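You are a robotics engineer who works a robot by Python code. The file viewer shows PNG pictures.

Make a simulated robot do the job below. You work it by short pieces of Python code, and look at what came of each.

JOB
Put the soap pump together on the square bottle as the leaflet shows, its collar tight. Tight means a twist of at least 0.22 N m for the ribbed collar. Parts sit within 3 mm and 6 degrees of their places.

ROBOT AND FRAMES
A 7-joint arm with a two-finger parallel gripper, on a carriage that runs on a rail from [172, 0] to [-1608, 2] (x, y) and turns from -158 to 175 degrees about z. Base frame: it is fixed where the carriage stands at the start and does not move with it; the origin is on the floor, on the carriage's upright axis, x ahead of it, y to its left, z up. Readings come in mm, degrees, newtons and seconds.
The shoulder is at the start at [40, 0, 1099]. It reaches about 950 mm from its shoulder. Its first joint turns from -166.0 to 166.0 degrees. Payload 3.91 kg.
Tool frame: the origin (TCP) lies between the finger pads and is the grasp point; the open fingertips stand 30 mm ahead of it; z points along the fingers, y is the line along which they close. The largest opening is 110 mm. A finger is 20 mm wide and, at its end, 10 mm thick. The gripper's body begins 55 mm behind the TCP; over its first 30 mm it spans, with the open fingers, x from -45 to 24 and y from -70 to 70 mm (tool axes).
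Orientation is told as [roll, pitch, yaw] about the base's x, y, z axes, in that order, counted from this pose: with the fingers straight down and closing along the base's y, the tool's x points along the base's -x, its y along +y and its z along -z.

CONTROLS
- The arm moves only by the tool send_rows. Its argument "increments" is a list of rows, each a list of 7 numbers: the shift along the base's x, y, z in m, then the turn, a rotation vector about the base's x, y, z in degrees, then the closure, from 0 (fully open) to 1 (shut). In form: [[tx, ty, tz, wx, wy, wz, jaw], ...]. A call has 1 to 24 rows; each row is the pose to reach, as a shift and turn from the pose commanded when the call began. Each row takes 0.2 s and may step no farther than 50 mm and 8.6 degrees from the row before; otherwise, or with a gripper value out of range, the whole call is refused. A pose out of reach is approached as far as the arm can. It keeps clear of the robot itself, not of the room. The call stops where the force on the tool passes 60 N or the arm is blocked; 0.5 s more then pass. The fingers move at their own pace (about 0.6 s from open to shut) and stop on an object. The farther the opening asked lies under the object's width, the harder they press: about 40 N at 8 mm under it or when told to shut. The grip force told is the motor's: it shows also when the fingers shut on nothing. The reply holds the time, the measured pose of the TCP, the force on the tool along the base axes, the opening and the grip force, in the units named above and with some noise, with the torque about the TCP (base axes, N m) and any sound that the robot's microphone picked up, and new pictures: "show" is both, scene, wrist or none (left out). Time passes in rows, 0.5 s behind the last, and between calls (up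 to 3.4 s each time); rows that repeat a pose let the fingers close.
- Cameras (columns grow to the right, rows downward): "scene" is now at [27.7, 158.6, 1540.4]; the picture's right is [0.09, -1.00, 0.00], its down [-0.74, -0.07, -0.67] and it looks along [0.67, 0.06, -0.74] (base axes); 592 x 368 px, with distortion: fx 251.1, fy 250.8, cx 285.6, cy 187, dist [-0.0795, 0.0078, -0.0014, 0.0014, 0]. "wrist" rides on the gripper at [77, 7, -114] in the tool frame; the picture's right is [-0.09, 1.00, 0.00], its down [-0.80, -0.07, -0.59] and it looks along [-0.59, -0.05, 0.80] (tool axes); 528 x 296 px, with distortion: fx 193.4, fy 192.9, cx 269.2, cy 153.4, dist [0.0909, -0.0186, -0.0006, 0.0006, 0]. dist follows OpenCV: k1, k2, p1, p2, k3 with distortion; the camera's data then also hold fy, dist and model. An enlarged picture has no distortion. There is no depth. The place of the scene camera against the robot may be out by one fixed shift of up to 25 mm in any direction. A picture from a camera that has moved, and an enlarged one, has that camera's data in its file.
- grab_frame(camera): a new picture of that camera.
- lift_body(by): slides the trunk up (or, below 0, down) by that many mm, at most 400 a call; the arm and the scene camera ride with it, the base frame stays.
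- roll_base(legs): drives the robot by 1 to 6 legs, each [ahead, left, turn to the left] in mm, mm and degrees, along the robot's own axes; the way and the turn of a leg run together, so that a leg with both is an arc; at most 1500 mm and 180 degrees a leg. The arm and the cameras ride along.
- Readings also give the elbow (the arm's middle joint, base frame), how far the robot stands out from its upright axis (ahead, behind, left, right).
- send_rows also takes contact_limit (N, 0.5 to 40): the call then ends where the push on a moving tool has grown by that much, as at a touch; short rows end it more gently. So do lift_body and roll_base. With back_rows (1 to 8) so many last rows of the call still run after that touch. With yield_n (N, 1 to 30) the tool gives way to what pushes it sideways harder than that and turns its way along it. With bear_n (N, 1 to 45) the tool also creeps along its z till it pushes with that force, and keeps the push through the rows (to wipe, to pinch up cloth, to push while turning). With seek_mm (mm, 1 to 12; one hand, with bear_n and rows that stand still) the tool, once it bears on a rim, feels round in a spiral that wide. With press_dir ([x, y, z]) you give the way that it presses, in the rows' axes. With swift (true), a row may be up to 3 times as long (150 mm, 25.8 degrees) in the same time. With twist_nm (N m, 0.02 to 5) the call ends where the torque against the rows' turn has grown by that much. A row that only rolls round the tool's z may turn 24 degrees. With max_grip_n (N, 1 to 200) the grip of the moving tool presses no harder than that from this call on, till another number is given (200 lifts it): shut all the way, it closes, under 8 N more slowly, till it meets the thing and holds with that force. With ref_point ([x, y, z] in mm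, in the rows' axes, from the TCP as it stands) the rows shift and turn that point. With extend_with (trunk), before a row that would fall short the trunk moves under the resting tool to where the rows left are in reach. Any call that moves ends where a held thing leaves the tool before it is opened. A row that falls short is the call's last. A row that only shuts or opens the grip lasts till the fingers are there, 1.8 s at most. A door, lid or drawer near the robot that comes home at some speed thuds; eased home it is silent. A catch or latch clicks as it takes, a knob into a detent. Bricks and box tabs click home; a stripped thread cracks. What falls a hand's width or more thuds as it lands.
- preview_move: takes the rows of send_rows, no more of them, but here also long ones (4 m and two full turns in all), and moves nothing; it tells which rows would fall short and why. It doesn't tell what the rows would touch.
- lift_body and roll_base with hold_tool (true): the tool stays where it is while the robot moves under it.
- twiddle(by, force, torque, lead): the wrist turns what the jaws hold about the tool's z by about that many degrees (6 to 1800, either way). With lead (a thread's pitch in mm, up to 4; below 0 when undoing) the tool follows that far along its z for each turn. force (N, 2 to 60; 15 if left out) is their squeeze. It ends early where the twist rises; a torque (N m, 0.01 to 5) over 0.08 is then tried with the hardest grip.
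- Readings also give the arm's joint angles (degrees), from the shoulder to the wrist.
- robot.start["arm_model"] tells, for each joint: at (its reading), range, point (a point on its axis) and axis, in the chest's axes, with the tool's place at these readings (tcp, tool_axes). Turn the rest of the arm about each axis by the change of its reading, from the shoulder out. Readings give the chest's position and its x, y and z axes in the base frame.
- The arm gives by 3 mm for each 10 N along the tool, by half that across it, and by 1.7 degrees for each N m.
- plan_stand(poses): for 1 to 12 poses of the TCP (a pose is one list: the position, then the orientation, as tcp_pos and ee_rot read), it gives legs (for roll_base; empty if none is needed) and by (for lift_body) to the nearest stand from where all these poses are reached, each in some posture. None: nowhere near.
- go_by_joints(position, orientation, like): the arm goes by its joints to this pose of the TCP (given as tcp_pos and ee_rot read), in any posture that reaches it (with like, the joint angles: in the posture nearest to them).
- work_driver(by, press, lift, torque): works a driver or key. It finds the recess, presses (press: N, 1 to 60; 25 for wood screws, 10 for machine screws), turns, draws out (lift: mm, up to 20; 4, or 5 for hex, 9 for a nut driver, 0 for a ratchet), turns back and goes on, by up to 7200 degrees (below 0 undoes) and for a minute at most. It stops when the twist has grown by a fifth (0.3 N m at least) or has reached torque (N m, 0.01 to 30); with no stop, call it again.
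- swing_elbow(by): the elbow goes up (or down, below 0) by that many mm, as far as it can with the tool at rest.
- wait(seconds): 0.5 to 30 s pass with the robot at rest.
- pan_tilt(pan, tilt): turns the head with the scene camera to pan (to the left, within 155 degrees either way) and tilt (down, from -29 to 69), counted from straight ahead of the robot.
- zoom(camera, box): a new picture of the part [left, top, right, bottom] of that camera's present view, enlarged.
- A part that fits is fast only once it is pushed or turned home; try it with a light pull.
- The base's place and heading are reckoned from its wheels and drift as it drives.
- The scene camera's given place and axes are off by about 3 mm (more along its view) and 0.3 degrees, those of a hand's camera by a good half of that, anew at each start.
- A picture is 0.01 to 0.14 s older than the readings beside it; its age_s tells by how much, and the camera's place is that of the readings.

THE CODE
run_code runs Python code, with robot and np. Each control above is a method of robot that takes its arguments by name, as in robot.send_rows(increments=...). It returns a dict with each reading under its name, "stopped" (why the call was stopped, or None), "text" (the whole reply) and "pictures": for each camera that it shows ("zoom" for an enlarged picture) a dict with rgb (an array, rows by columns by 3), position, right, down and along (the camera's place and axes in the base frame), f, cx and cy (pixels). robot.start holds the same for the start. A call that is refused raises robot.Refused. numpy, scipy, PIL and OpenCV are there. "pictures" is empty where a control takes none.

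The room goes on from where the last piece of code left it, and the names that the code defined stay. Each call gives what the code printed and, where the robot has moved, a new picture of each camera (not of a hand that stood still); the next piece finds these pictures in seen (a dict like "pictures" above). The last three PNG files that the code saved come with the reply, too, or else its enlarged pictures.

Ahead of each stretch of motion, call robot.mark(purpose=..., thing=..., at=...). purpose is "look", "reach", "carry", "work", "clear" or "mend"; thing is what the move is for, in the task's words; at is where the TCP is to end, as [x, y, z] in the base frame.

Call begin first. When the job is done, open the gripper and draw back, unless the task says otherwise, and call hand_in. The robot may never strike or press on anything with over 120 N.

Request:
begin()

```text
The code runs in /workdir/runs/start0.
time_s: 0.0
tcp_pos: [415.2, -200.1, 1168.8]
ee_rot: [-0.1, 0.0, 0.1]
force: [-0.4, -0.5, 0.2]
ft_torque: [-0.02, 0.01, 0.02]
finger_gap: 110.1
grip_force: 0.0
joint angles: [22.1, 6.1, -6.4, 105.9, 0.7, 68.0, -28.8]
elbow: [111.0, -32.8, 1472.4]
trunk travel left (down, up): [-544.0, 46.0]
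robot x, y, heading: [3.8, -2.6, -0.1]
stands out: [469.0, 1818.0, 248.0, 270.0]
chest position: [-0.7, 0.4, 1099.7]
chest axes: [[1.0, 0.0, 0.0], [0.0, 1.0, 0.0], [0.0, 0.0, 1.0]]
head pan, tilt: [5.1, 48.0]
at 0 s; pictures: scene, wrist
```

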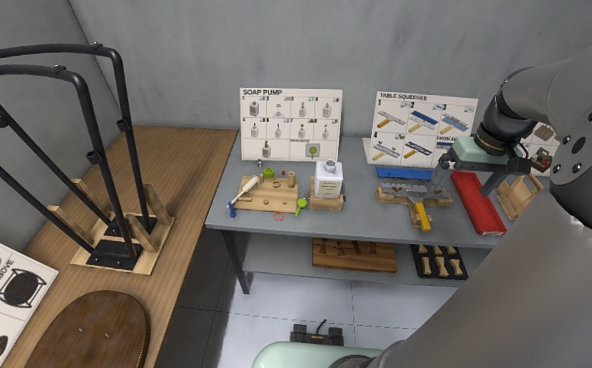

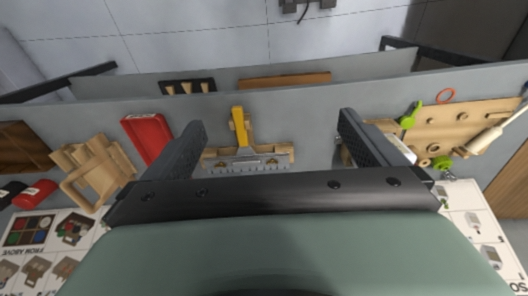

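```python
from PIL import Image
def sv(p,name,scale=1):
    im=Image.fromarray(p['rgb'])
    if scale!=1: im=im.resize((int(im.width*scale),int(im.height*scale)),Image.LANCZOS)
    im.save(name)
z1=robot.zoom(camera='scene',box=[235,82,350,166])
z2=robot.zoom(camera='scene',box=[220,150,355,230])
for z in (z1,z2):
    p=z['pictures']['zoom']; print({k:(v if k!='rgb' else v.shape) for k,v in p.items()})
sv(z1['pictures']['zoom'],'a.png',2);sv(z2['pictures']['zoom'],'b.png',2)
print(robot.start.keys()); print(robot.start['arm_model'])
print({k:(v if k!='rgb' else v.shape) for k,v in robot.start['pictures']['scene'].items()})
print({k:(v if k!='rgb' else v.shape) for k,v in robot.start['pictures']['wrist'].items()})
```

```text
{'position': array([  27.7,  158.6, 1540.4]), 'right': array([ 0.0893, -0.996 ,  0.    ]), 'down': array([-0.7397, -0.0664, -0.6696]), 'along': array([ 0.6669,  0.0598, -0.7427]), 'f': 1091.3, 'cx': 265.7, 'cy': 464.6, 'age_s': 0.047, 'rgb': (373, 592, 3)}
{'position': array([  27.7,  158.6, 1540.4]), 'right': array([ 0.0893, -0.996 ,  0.    ]), 'down': array([-0.7397, -0.0664, -0.6696]), 'along': array([ 0.6669,  0.0598, -0.7427]), 'f': 1092.1, 'cx': 287.9, 'cy': 173.2, 'age_s': 0.047, 'rgb': (373, 592, 3)}
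dict_keys(['stopped', 'text', 'time_s', 'tcp_pos', 'ee_rot', 'force', 'ft_torque', 'finger_gap', 'grip_force', 'joint angles', 'elbow', 'trunk travel left (down, up)', 'robot x, y, heading', 'stands out', 'chest position', 'chest axes', 'head pan, tilt', 'pictures', 'arm_model'])
{'at': [22.14, 6.08, -6.4, 105.94, 0.74, 68.01, -28.78], 'range': [[-164.0, 164.0], [-84.0, 118.0], [-147.0, 147.0], [2.0, 147.0], [-164.0, 164.0], [-115.0, 115.0], [-172.0, 172.0]], 'point': [[40.0, 0.0, -160.0], [40.0, 0.0, 0.0], [51.2, -4.6, 113.4], [110.3, -33.2, 373.9], [216.6, -91.0, 365.8], [415.5, -200.3, 274.2], [415.5, -200.3, 204.2]], 'axis': [[0.0, 0.0, -1.0], [0.3769, 0.9262, 0.0], [0.0982, -0.04, 0.9944], [0.4773, 0.8787, -0.0118], [0.8127, -0.4465, -0.3744], [0.4815, 0.8764, 0.0001], [0.0001, 0.0, -1.0]], 'slides': [False, False, False, False, False, False, False], 'tcp': [415.6, -200.3, 69.2], 'tool_axes': [[-1.0, 0.0001, -0.0001], [0.0001, 1.0, 0.0], [0.0001, 0.0, -1.0]]}
{'position': array([  27.7,  158.6, 1540.4]), 'right': array([ 0.0893, -0.996 ,  0.    ]), 'down': array([-0.7397, -0.0664, -0.6696]), 'along': array([ 0.6669,  0.0598, -0.7427]), 'f': 251.1, 'cx': 285.6, 'cy': 187.0, 'fy': 250.8, 'dist': array([-0.0795,  0.0078, -0.0014,  0.0014,  0.    ]), 'model': 'radial', 'age_s': 0.047, 'rgb': (368, 592, 3)}
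{'position': array([ 338.5, -194.5, 1282.3]), 'right': array([0.0878, 0.9961, 0.0013]), 'down': array([ 0.8011, -0.0714,  0.5942]), 'along': array([ 0.592 , -0.0511, -0.8043]), 'f': 193.4, 'cx': 269.2, 'cy': 153.4, 'fy': 192.9, 'dist': array([ 0.0909, -0.0186, -0.0006,  0.0006,  0.    ]), 'model': 'radial', 'age_s': 0.039, 'rgb': (296, 528, 3)}
at 0 s; pictures: a.png, b.png
```

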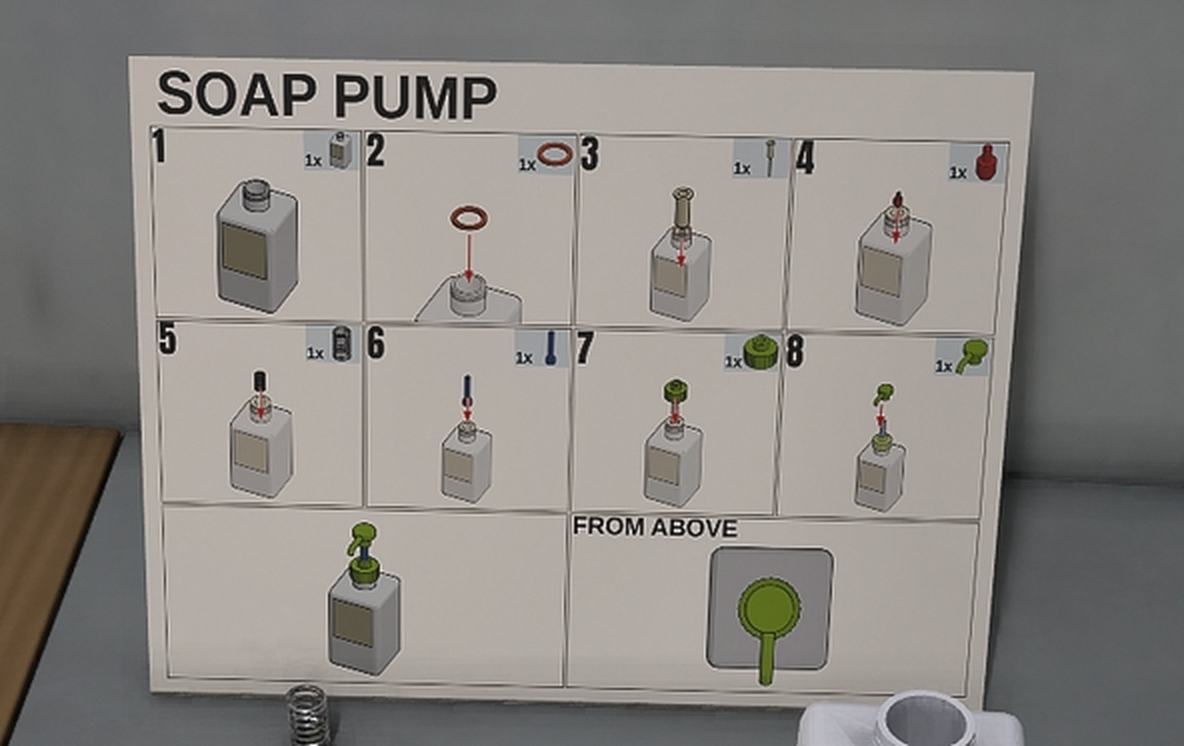

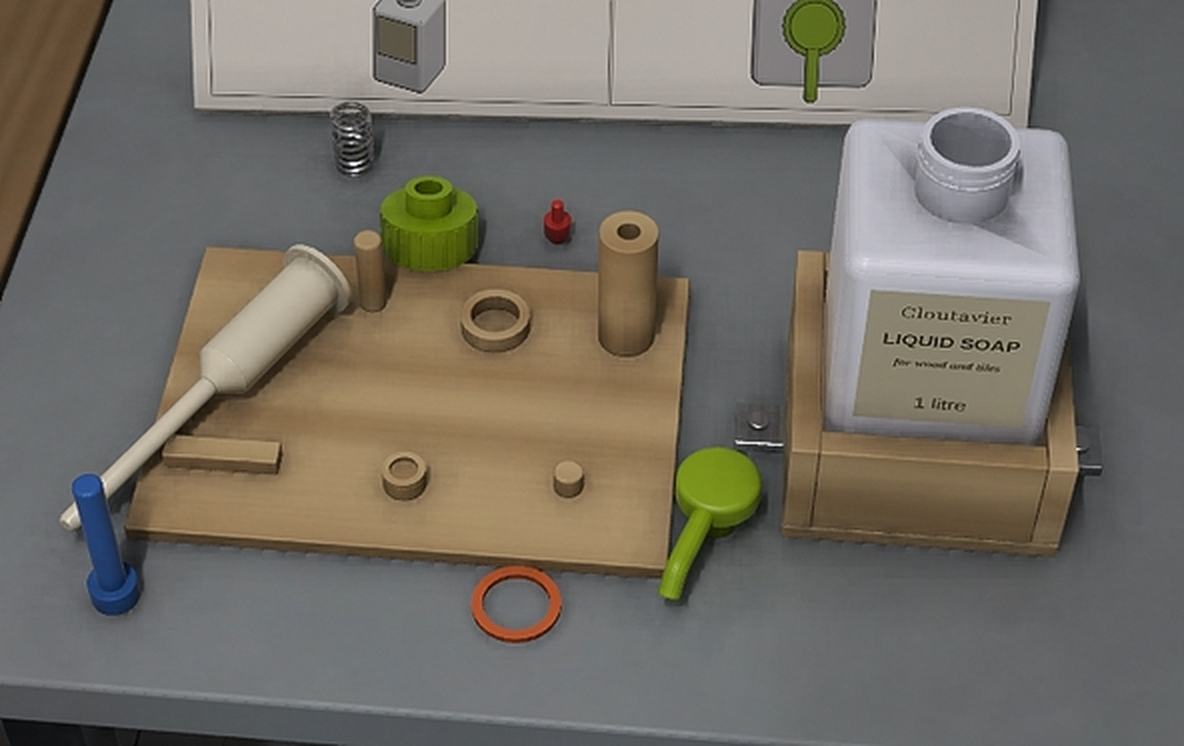

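```python
def zm(box,name,scale=2,cam='scene'):
    z=robot.zoom(camera=cam,box=box)['pictures']['zoom']; sv(z,name,scale); return z
a=zm([240,92,294,126],'a.png');b=zm([288,92,342,126],'b.png');c=zm([262,128,330,166],'c.png')
print(a['f'],b['f'],c['f'])
```

```text
2666.4 2666.4 2176.2
at 0 s; pictures: a.png, b.png, c.png
```

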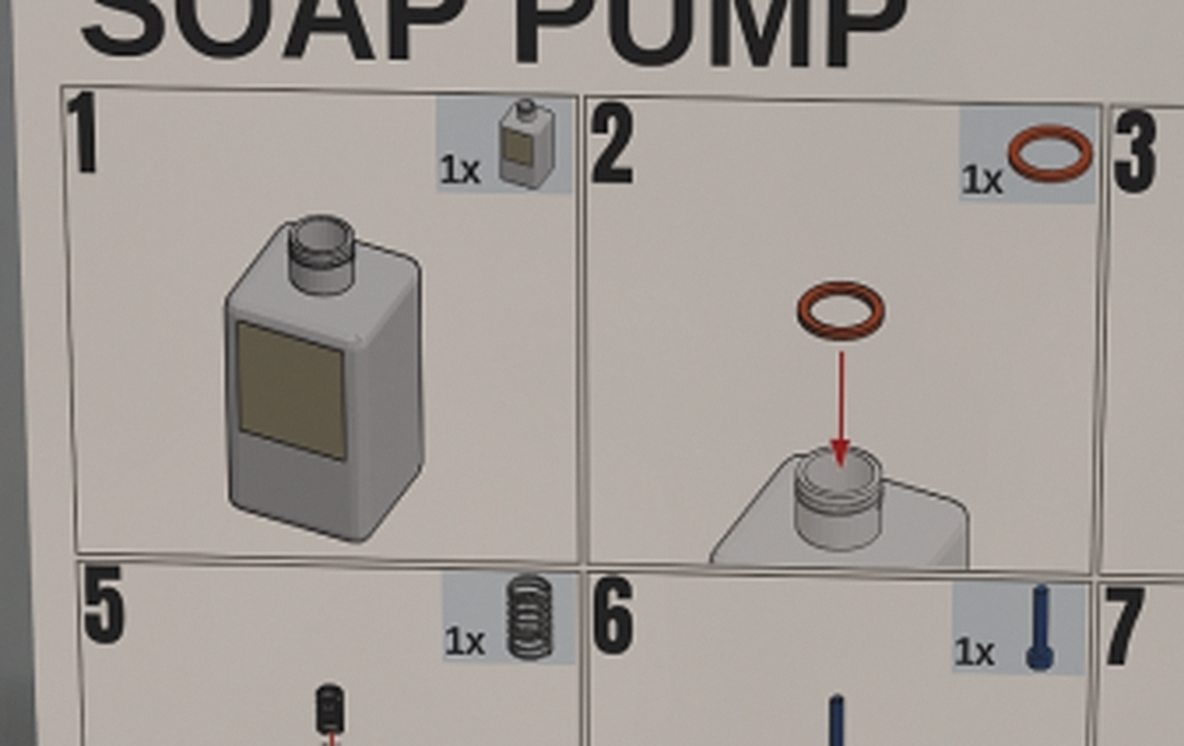

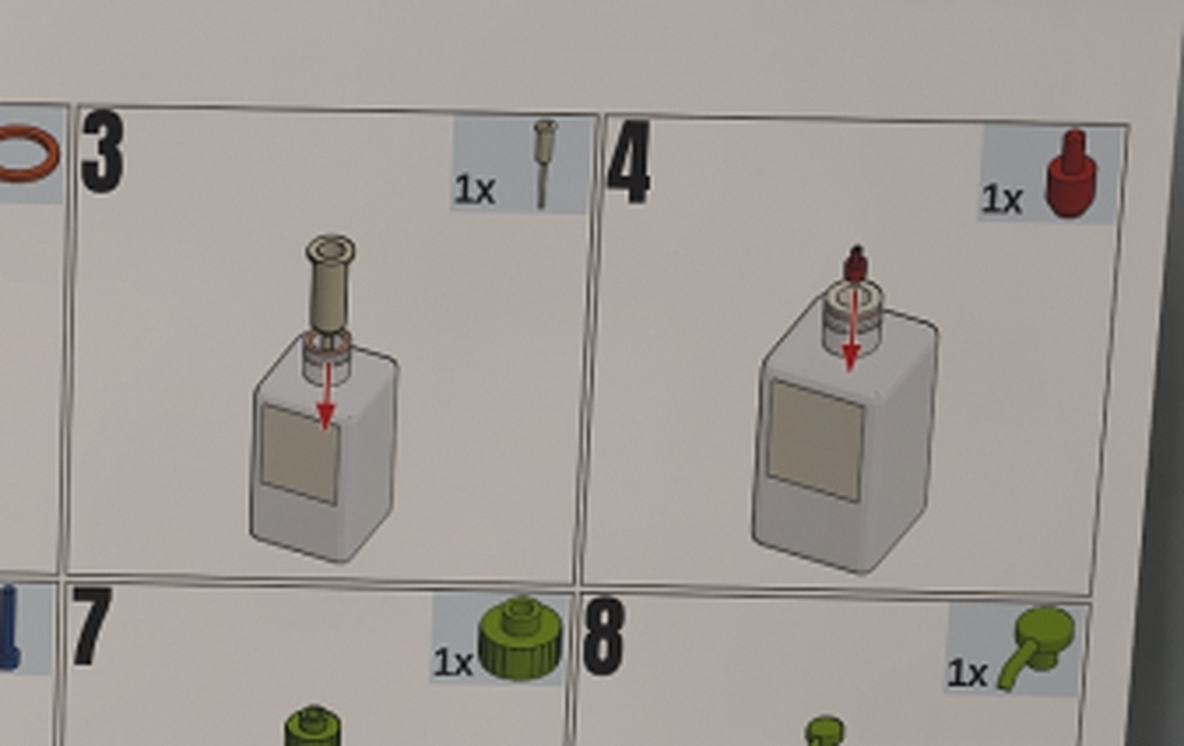

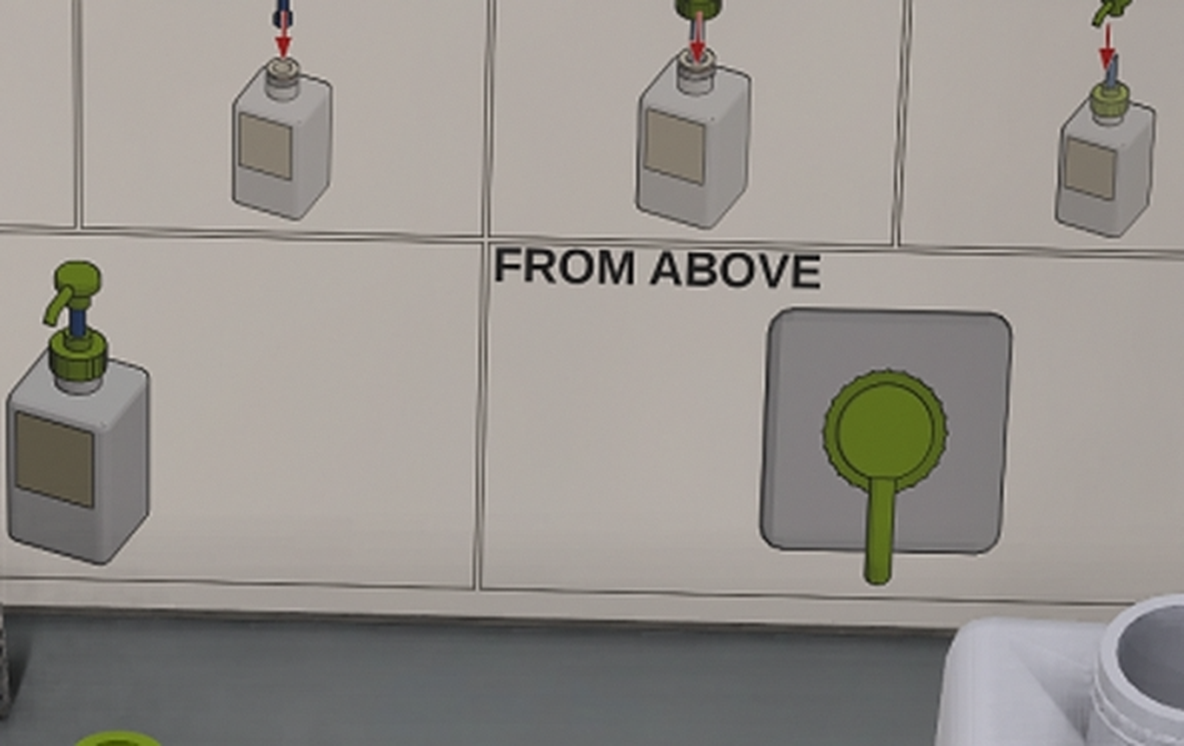

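```python
a=zm([240,112,294,146],'a.png');b=zm([286,112,340,146],'b.png');
```

```text
at 0 s; pictures: a.png, b.png
```

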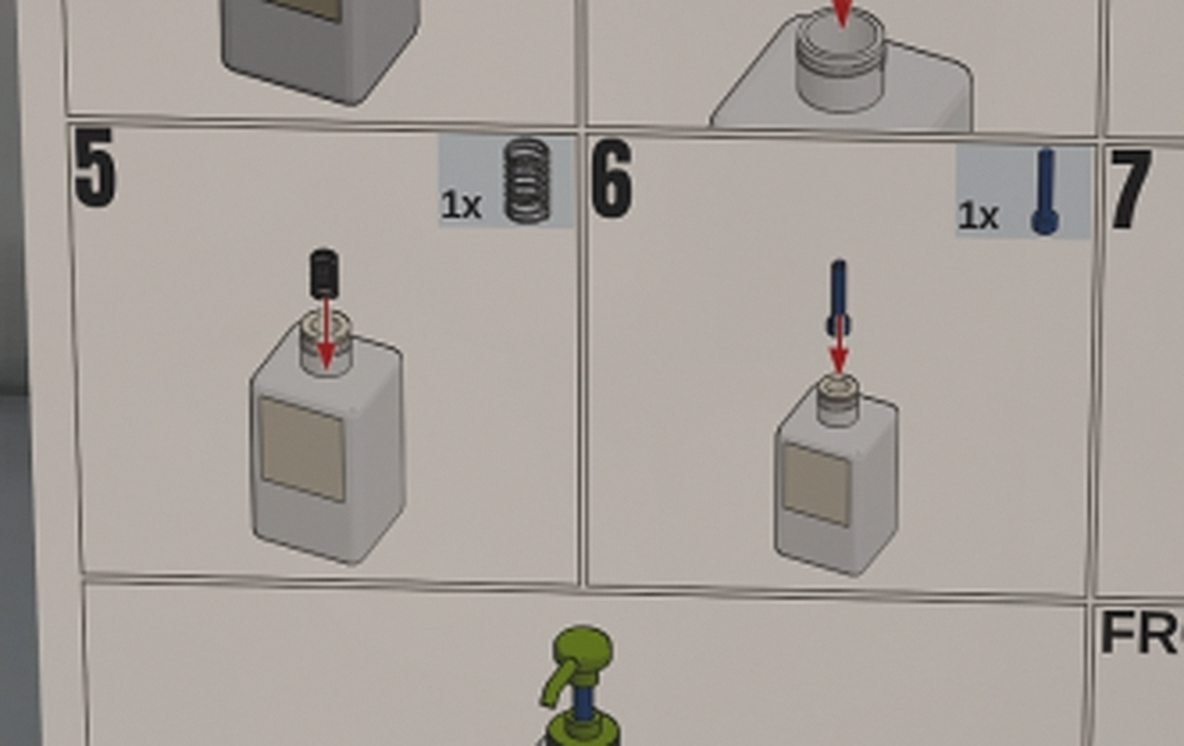

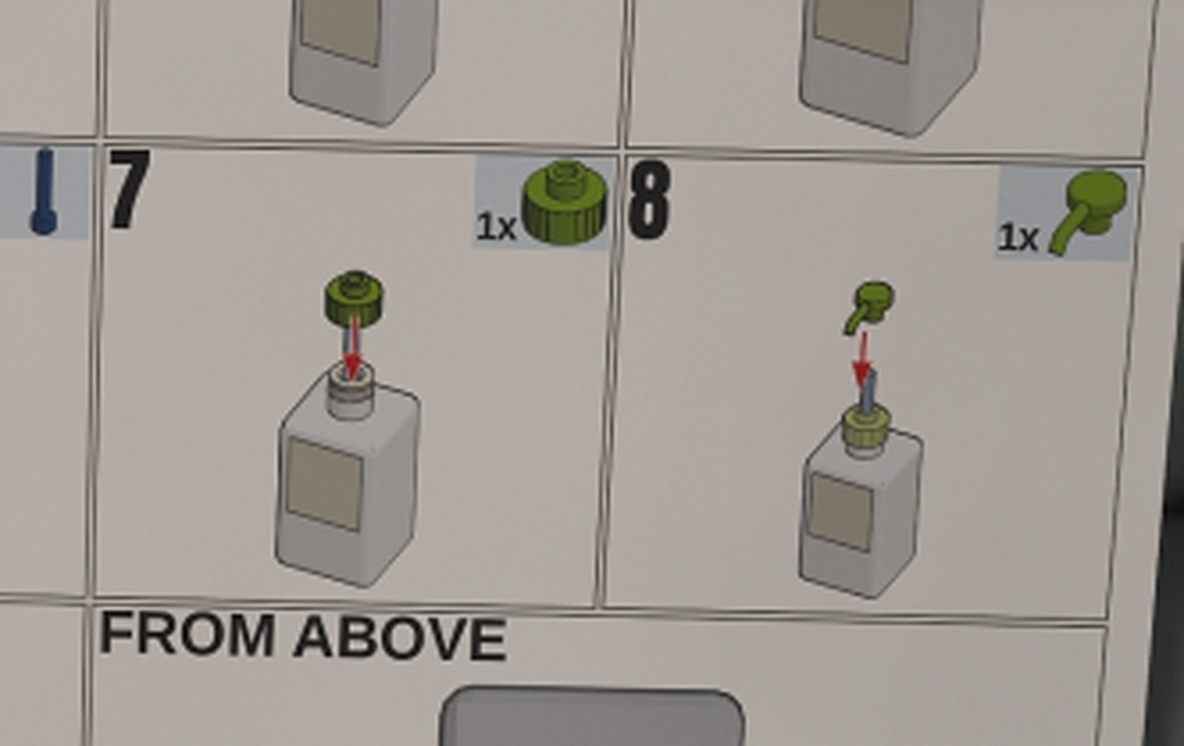

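```python
S1=zm([222,170,282,222],'a.png');S2=zm([250,155,310,195],'b.png');S3=zm([265,188,325,226],'c.png')
```

```text
at 0 s; pictures: a.png, b.png, c.png
```

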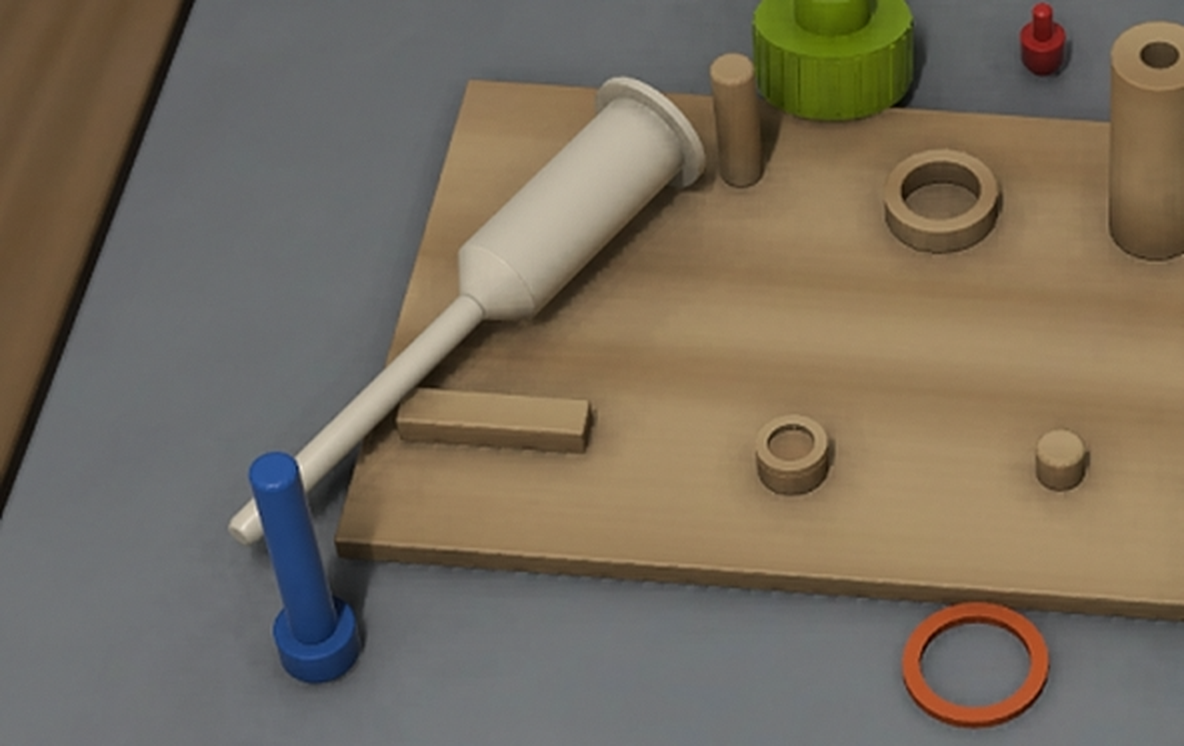

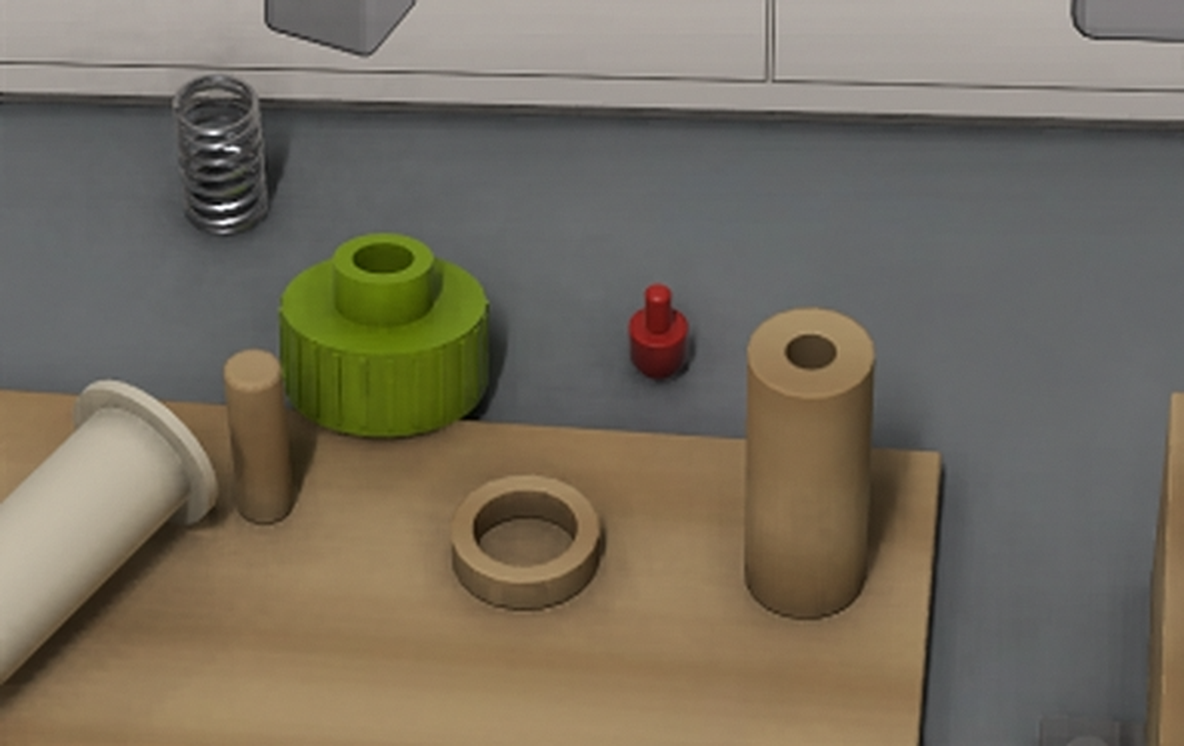

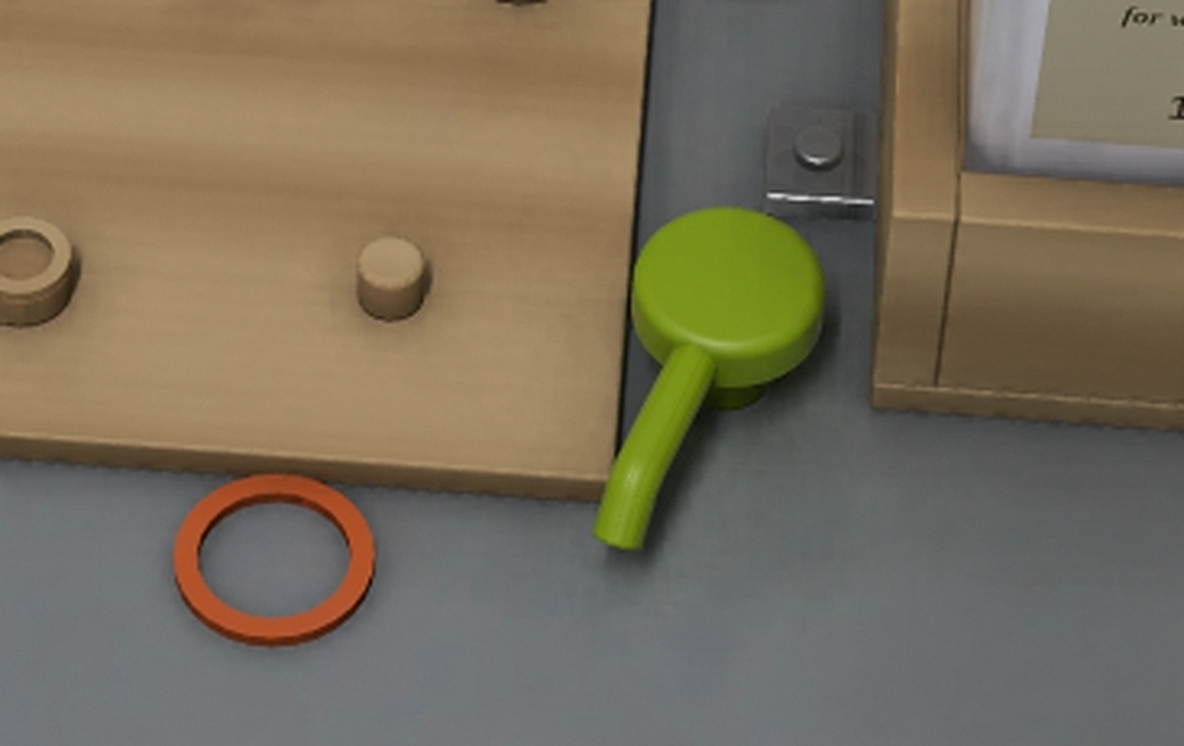

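```python
S4=zm([300,152,356,216],'c.png')
W1=zm([390,75,528,185],'a.png',cam='wrist');W2=zm([385,78,475,138],'b.png',cam='wrist')
for p in (S1,S2,S3,S4,W1,W2): print({k:(v if k!='rgb' else v.shape) for k,v in p.items()})
```

```text
{'position': array([  27.7,  158.6, 1540.4]), 'right': array([ 0.0893, -0.996 ,  0.    ]), 'down': array([-0.7397, -0.0664, -0.6696]), 'along': array([ 0.6669,  0.0598, -0.7427]), 'f': 1787.7, 'cx': 537.0, 'cy': 121.5, 'age_s': 0.047, 'rgb': (373, 592, 3)}
{'position': array([  27.7,  158.6, 1540.4]), 'right': array([ 0.0893, -0.996 ,  0.    ]), 'down': array([-0.7397, -0.0664, -0.6696]), 'along': array([ 0.6669,  0.0598, -0.7427]), 'f': 2330.6, 'cx': 348.4, 'cy': 298.5, 'age_s': 0.047, 'rgb': (373, 592, 3)}
{'position': array([  27.7,  158.6, 1540.4]), 'right': array([ 0.0893, -0.996 ,  0.    ]), 'down': array([-0.7397, -0.0664, -0.6696]), 'along': array([ 0.6669,  0.0598, -0.7427]), 'f': 2451.7, 'cx': 203.8, 'cy': -9.8, 'age_s': 0.047, 'rgb': (373, 592, 3)}
{'position': array([  27.7,  158.6, 1540.4]), 'right': array([ 0.0893, -0.996 ,  0.    ]), 'down': array([-0.7397, -0.0664, -0.6696]), 'along': array([ 0.6669,  0.0598, -0.7427]), 'f': 1452.2, 'cx': 49.3, 'cy': 203.7, 'age_s': 0.047, 'rgb': (373, 592, 3)}
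{'position': array([ 338.5, -194.5, 1282.3]), 'right': array([0.0878, 0.9961, 0.0013]), 'down': array([ 0.8011, -0.0714,  0.5942]), 'along': array([ 0.592 , -0.0511, -0.8043]), 'f': 540.0, 'cx': -203.1, 'cy': 210.3, 'age_s': 0.039, 'rgb': (296, 528, 3)}
{'position': array([ 338.5, -194.5, 1282.3]), 'right': array([0.0878, 0.9961, 0.0013]), 'down': array([ 0.8011, -0.0714,  0.5942]), 'along': array([ 0.592 , -0.0511, -0.8043]), 'f': 981.8, 'cx': -505.2, 'cy': 368.6, 'age_s': 0.039, 'rgb': (296, 528, 3)}
at 0 s; pictures: c.png, a.png, b.png
```

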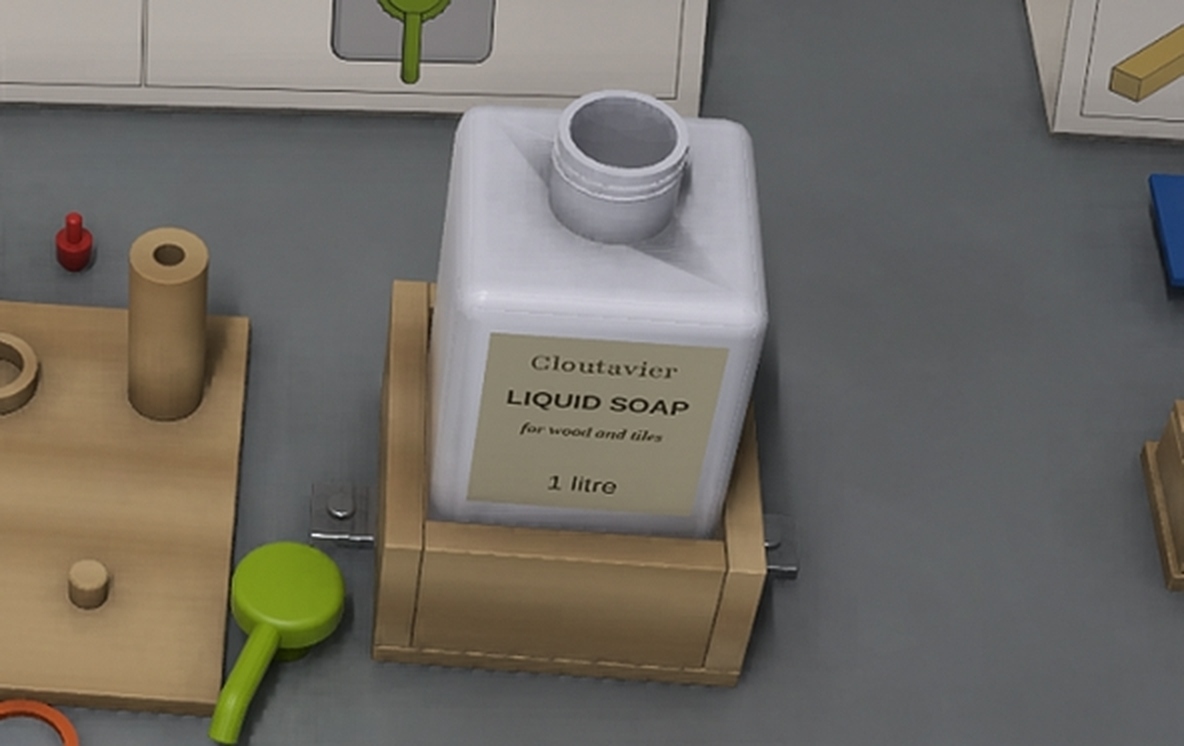

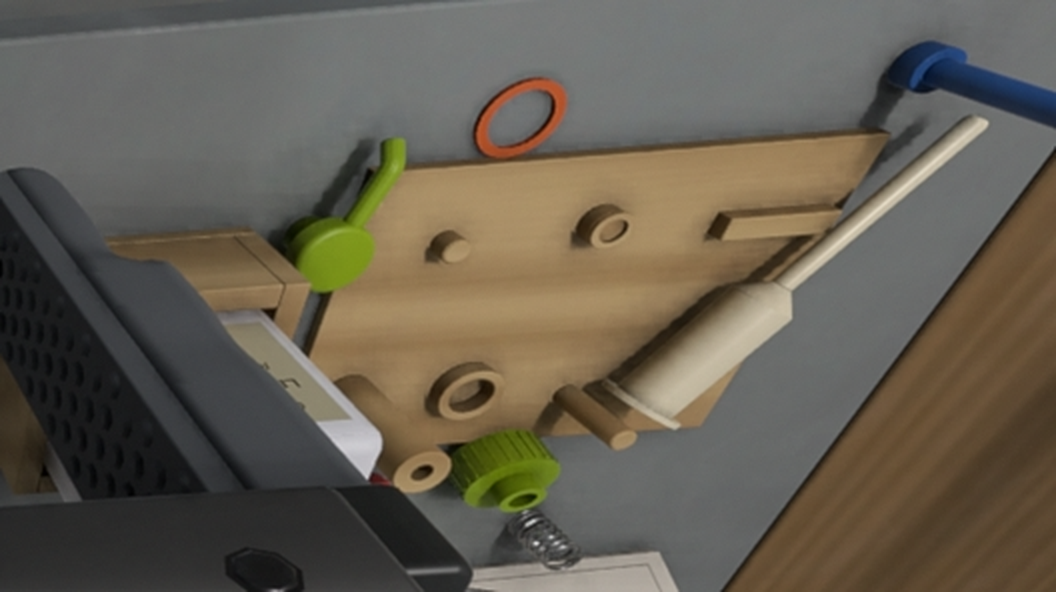

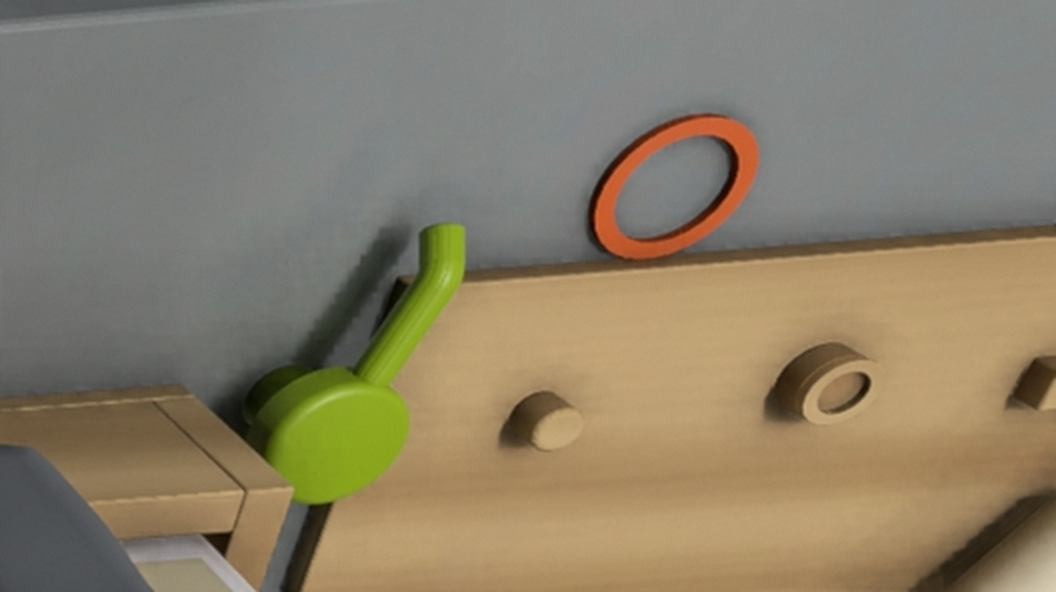

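```python
import cv2
from scipy.spatial.transform import Rotation as Rot
from scipy.optimize import least_squares
np.set_printoptions(precision=2,suppress=True,linewidth=150)
def ray(p,U,V,s=2):
    u=(U+0.5)/s-0.5; v=(V+0.5)/s-0.5
    if 'dist' in p and p.get('dist') is not None:
        K=np.array([[p['f'],0,p['cx']],[0,p.get('fy',p['f']),p['cy']],[0,0,1]])
        x,y=cv2.undistortPoints(np.array([[[u,v]]],float),K,np.array(p['dist']))[0,0]
    else:
        x=(u-p['cx'])/p['f']; y=(v-p['cy'])/p['f']
    d=x*p['right']+y*p['down']+p['along']
    return np.array(p['position'],float),d/np.linalg.norm(d)
def tri(*rs):
    A=np.zeros((3,3));b=np.zeros(3)
    for o,d in rs:
        M=np.eye(3)-np.outer(d,d);A+=M;b+=M@o
    X=np.linalg.solve(A,b)
    return X,np.array([np.linalg.norm(np.cross(X-o,d)) for o,d in rs])
def atz(r,z):
    o,d=r; return o+d*(z-o[2])/d[2]
def proj(p,X,s=2):
    X=np.atleast_2d(X)-p['position']
    c=np.stack([X@p['right'],X@p['down'],X@p['along']],1)
    if p.get('dist') is not None:
        K=np.array([[p['f'],0,p['cx']],[0,p.get('fy',p['f']),p['cy']],[0,0,1]])
        uv=cv2.projectPoints(c,np.zeros(3),np.zeros(3),K,np.array(p['dist']))[0][:,0]
    else:
        uv=c[:,:2]/c[:,2:]*p['f']+[p['cx'],p['cy']]
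    return (uv+0.5)*s-0.5
C={'gasket':((S3,274,558),(W2,676,186)),'peg':((S3,391,262),(W2,556,428)),'sring':((S1,792,444),(W2,839,389)),
'lring':((S2,526,528),(W1,470,394)),'post':((S2,811,351),(W1,423,471)),'tpeg':((S2,252,368),(W1,624,439)),'collar':((S2,383,258),(W1,523,498)),
'head':((S3,728,277),(W2,340,440)),'corner':((S1,336,541),(W1,888,133)),'tip':((S1,240,530),(W1,981,123)),'spring':((S2,216,100),(W1,560,556))}
for k,v in C.items():
    print(k,*tri(*[ray(*a) for a in v]))
```

```text
gasket [566.47 232.84 777.43] [2.13 2.13]
peg [628.6  216.15 792.11] [2.33 2.33]
sring [622.94 288.39 792.75] [2.16 2.16]
lring [721.21 258.77 791.12] [2.68 2.68]
post [720.69 196.91 852.28] [2.83 2.83]
tpeg [730.44 318.41 826.68] [2.9 2.9]
collar [781.98 297.49 812.25] [2.99 2.99]
head [621.51 150.31 802.69] [1.75 1.75]
corner [587.01 406.06 783.32] [2.3 2.3]
tip [577.57 427.01 798.64] [2.72 2.72]
spring [836.85 344.69 806.96] [2.86 2.86]
at 0 s; pictures: none, as the robot has not moved
```

```python
print('neck',atz(ray(S4,623,131),940),atz(ray(S4,623,131),960))
print('valve',atz(ray(S2,659,368),776),'spring',atz(ray(S2,227,205),776),'piston',atz(ray(S1,321,652),776))
print('flange',atz(ray(S1,652,133),802))
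print('leaflet base',atz(ray(S2,216,103),775),atz(ray(S4,700,118),775))
for zz in (900,930,960): print(atz(ray(S4,465,300),zz),atz(ray(S4,765,315),zz))
print('holder',atz(ray(S4,375,660),775),atz(ray(S4,738,686),775))
poses=[[566,233,807,0,0,0],[840,345,825,0,0,0],[840,345,1000,0,0,0],[790,228,815,0,0,0],[782,297,815,0,0,0],[548,400,860,0,0,0],[690,60,1100,0,0,0],[690,60,980,0,0,0],[690,355,820,0,0,-33]]
r=robot.plan_stand(poses=poses);print(r['text'])
r=robot.plan_stand(poses=poses+[[670,60,1150,0,-90,0],[670,60,970,0,-90,0]]);print(r['text'])
```

```text
neck [694.14  58.19 940.  ] [671.94  61.54 960.  ]
valve [784.4  235.34 776.  ] spring [829.81 343.36 776.  ] piston [553.57 403.18 776.  ]
flange [722.33 342.23 802.  ]
leaflet base [866.59 351.97 775.  ] [887.48   0.46 775.  ]
[657.22 102.21 900.  ] [659.    10.83 900.  ]
[627.73 104.85 930.  ] [629.43  17.75 930.  ]
[598.24 107.49 960.  ] [599.85  24.68 960.  ]
holder [611.84 119.82 775.  ] [611.81   1.45 775.  ]
legs: None
by: None
legs: None
by: None
at 0 s; pictures: scene, wrist
```

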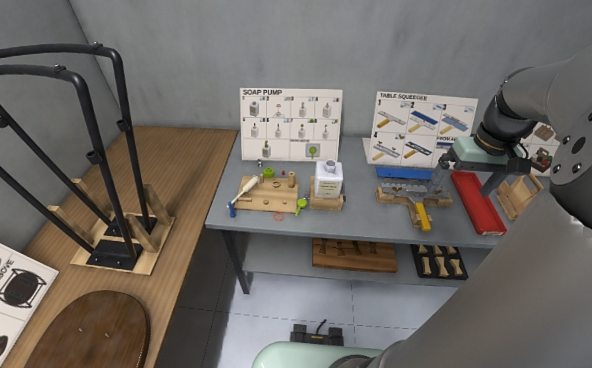

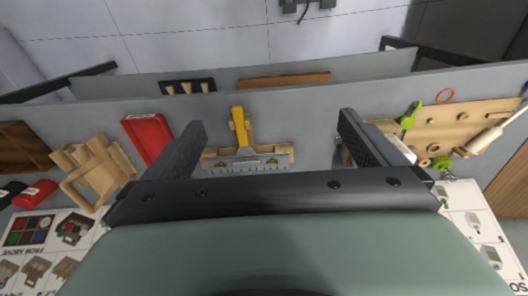

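```python
poses=[[566,233,807,0,0,0],[830,343,820,0,0,0],[830,343,900,0,0,0],[830,343,820,0,-15,0],[784,235,815,0,0,0],[782,297,815,0,0,0],[553,403,860,0,0,0],[675,60,1100,0,0,0],[675,60,980,0,0,0],[705,355,820,0,0,-33],[655,60,1150,0,-90,0],[655,60,970,0,-90,0]]
for p in poses:
    r=robot.plan_stand(poses=[p]);print(p,r['legs'],r['by'])
```

```text
[566, 233, 807, 0, 0, 0] [] 0.0
[830, 343, 820, 0, 0, 0] [[176.2, -0.2, 0.0]] -100.0
[830, 343, 900, 0, 0, 0] [[176.2, -0.2, 0.0]] 0.0
[830, 343, 820, 0, -15, 0] [[176.2, -0.2, 0.0]] 0.0
[784, 235, 815, 0, 0, 0] [[176.2, -0.2, 0.0]] 0.0
[782, 297, 815, 0, 0, 0] [[176.2, -0.2, 0.0]] 0.0
[553, 403, 860, 0, 0, 0] [[76.3, -0.1, 0.0]] 0.0
[675, 60, 1100, 0, 0, 0] [[76.3, -0.1, 0.0]] 0.0
[675, 60, 980, 0, 0, 0] [[76.3, -0.1, 0.0]] 0.0
[705, 355, 820, 0, 0, -33] [[176.2, -0.2, 0.0]] 0.0
[655, 60, 1150, 0, -90, 0] [] 0.0
[655, 60, 970, 0, -90, 0] [] 0.0
at 0 s; pictures: scene, wrist
```

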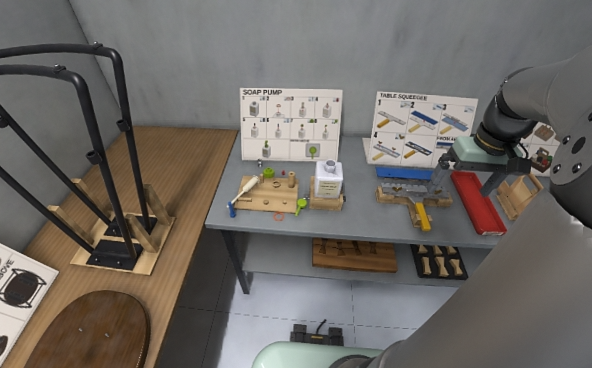

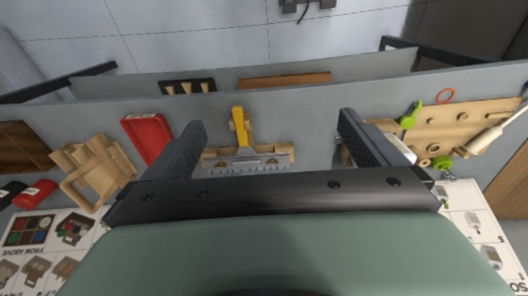

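```python
robot.mark(purpose='reach',thing='gasket ring (stand at the table)',at=[583,-200,1069])
r=robot.roll_base(legs=[[168,0,0]]);print(r['text'])
r=robot.lift_body(by=-100);print(r['text'])
```

```text
time_s: 1.6
tcp_pos: [581.5, -198.6, 1168.3]
ee_rot: [0.0, -0.1, 0.2]
force: [0.5, -0.6, 0.4]
ft_torque: [-0.03, 0.02, 0.04]
finger_gap: 110.1
grip_force: 0.0
joint angles: [22.1, 6.1, -6.4, 105.9, 0.7, 68.0, -28.8]
elbow: [275.1, -32.4, 1469.7]
trunk travel left (down, up): [-544.0, 46.0]
robot x, y, heading: [166.1, 3.3, -0.1]
stands out: [469.0, 1984.0, 248.0, 270.0]
chest position: [166.5, -0.0, 1098.9]
chest axes: [[1.0, 0.0033, -0.0002], [-0.0033, 1.0, 0.0], [0.0002, 0.0, 1.0]]
head pan, tilt: [5.1, 48.0]
time_s: 3.5
tcp_pos: [582.5, -198.3, 1068.7]
ee_rot: [0.0, -0.1, 0.2]
force: [0.8, -0.2, 0.1]
ft_torque: [0.05, -0.02, -0.04]
finger_gap: 110.1
grip_force: 0.1
joint angles: [22.6, 6.1, -5.9, 105.9, 0.7, 68.0, -28.7]
elbow: [273.1, -32.3, 1372.1]
trunk travel left (down, up): [-444.0, 146.0]
robot x, y, heading: [167.6, -1.9, 0.3]
stands out: [469.0, 1985.0, 248.0, 270.0]
chest position: [166.6, 1.1, 998.3]
chest axes: [[1.0, 0.0033, 0.0], [-0.0033, 1.0, 0.0], [0.0, 0.0, 1.0]]
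head pan, tilt: [5.1, 48.0]
at 3 s; pictures: scene, wrist
```

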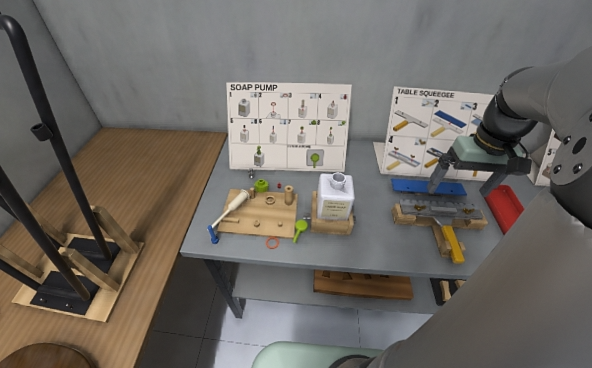

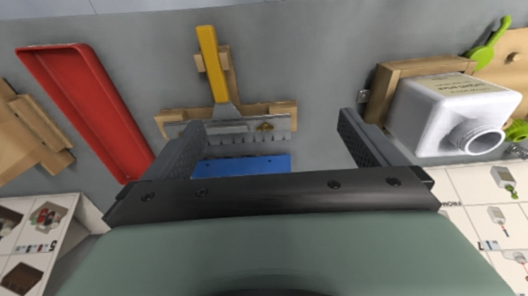

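```python
T1=zm([200,182,270,248],'a.png');T2=zm([235,163,305,210],'b.png');T3=zm([255,210,320,254],'c.png')
T4=robot.zoom(camera='scene',box=[305,168,365,206])['pictures']['zoom']
T5=robot.zoom(camera='scene',box=[295,165,375,240])['pictures']['zoom']
V1=robot.zoom(camera='wrist',box=[440,110,520,165])['pictures']['zoom']
V2=robot.zoom(camera='wrist',box=[350,10,528,170])['pictures']['zoom']
V3=robot.zoom(camera='wrist',box=[170,95,370,200])['pictures']['zoom']
V4=robot.zoom(camera='wrist',box=[455,12,528,76])['pictures']['zoom']
print(T1['position'],T1['along'],V1['position'])
```

```text
[ 193.5  158.9 1440.5] [ 0.67  0.06 -0.74] [ 506.2 -192.8 1182.7]
at 3 s; pictures: a.png, b.png, c.png
```

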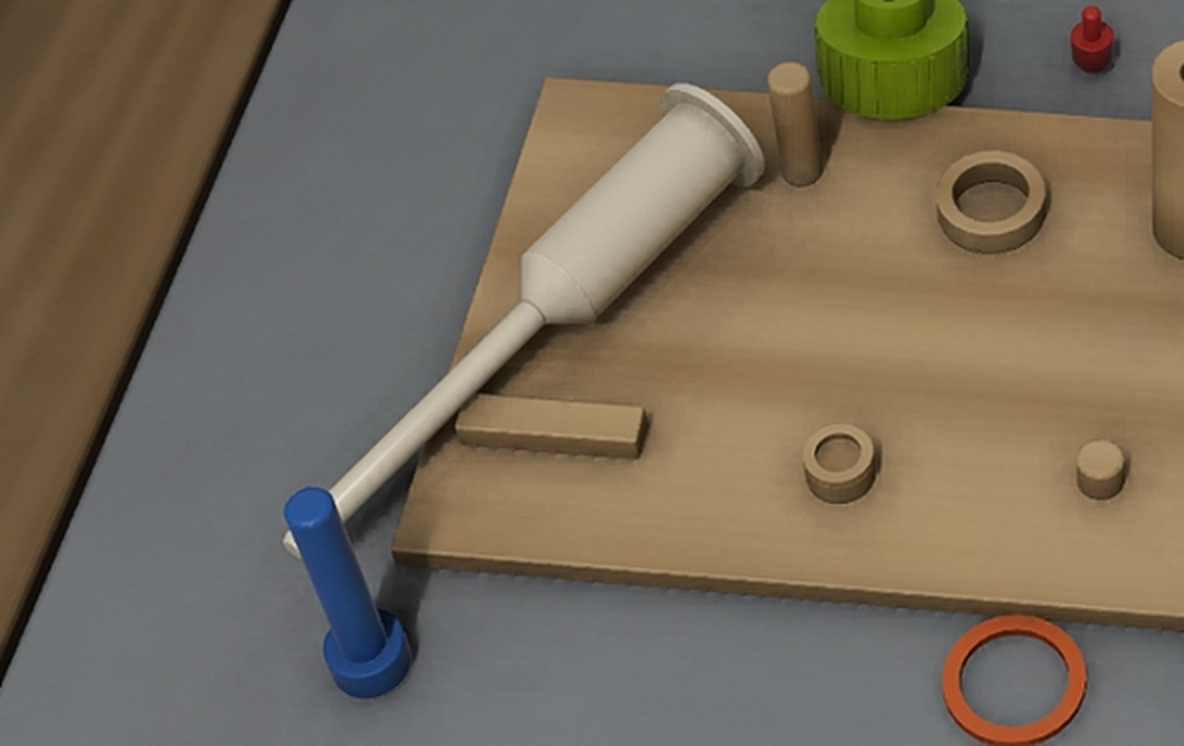

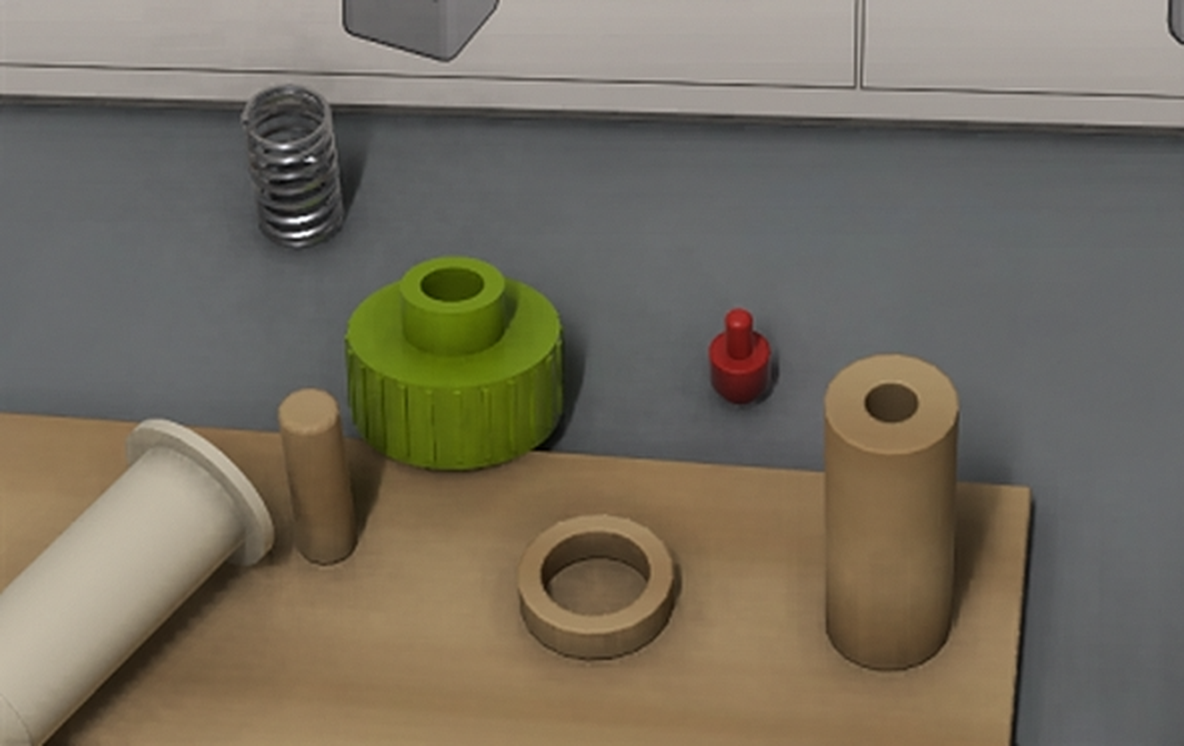

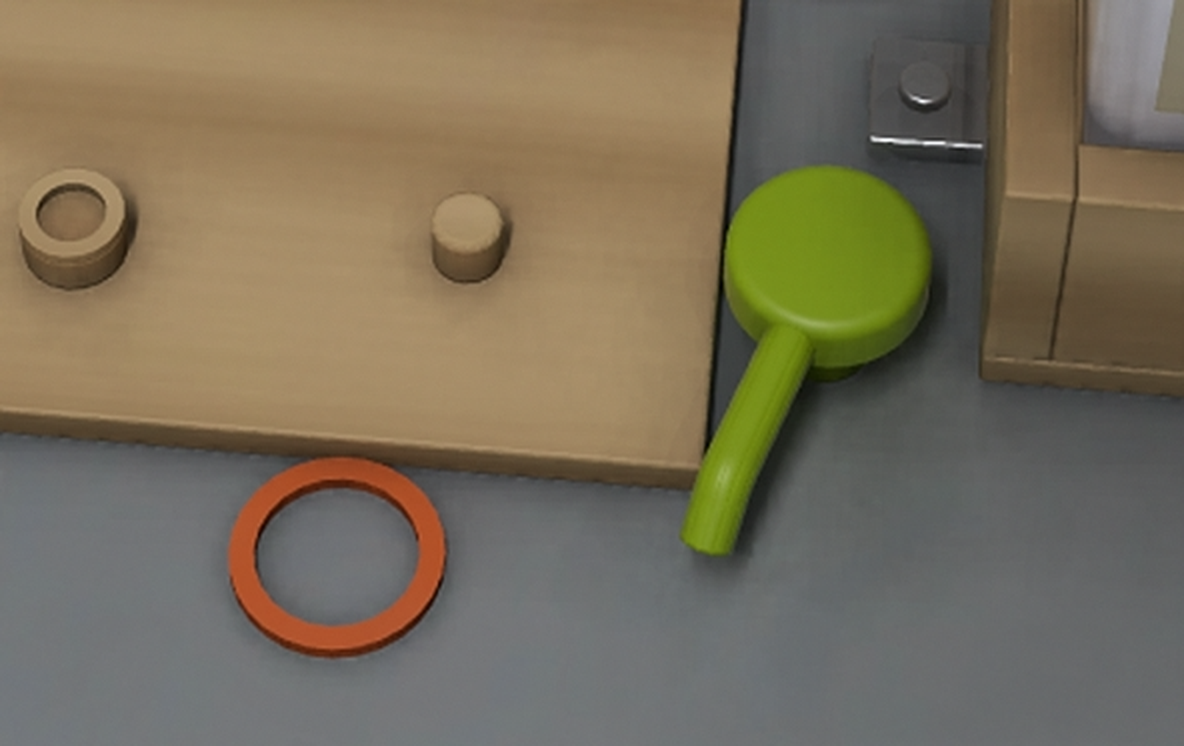

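```python
sv(T4,'a.png',2);sv(V1,'b.png',2);sv(V3,'c.png',2)
```

```text
at 3 s; pictures: a.png, b.png, c.png
```

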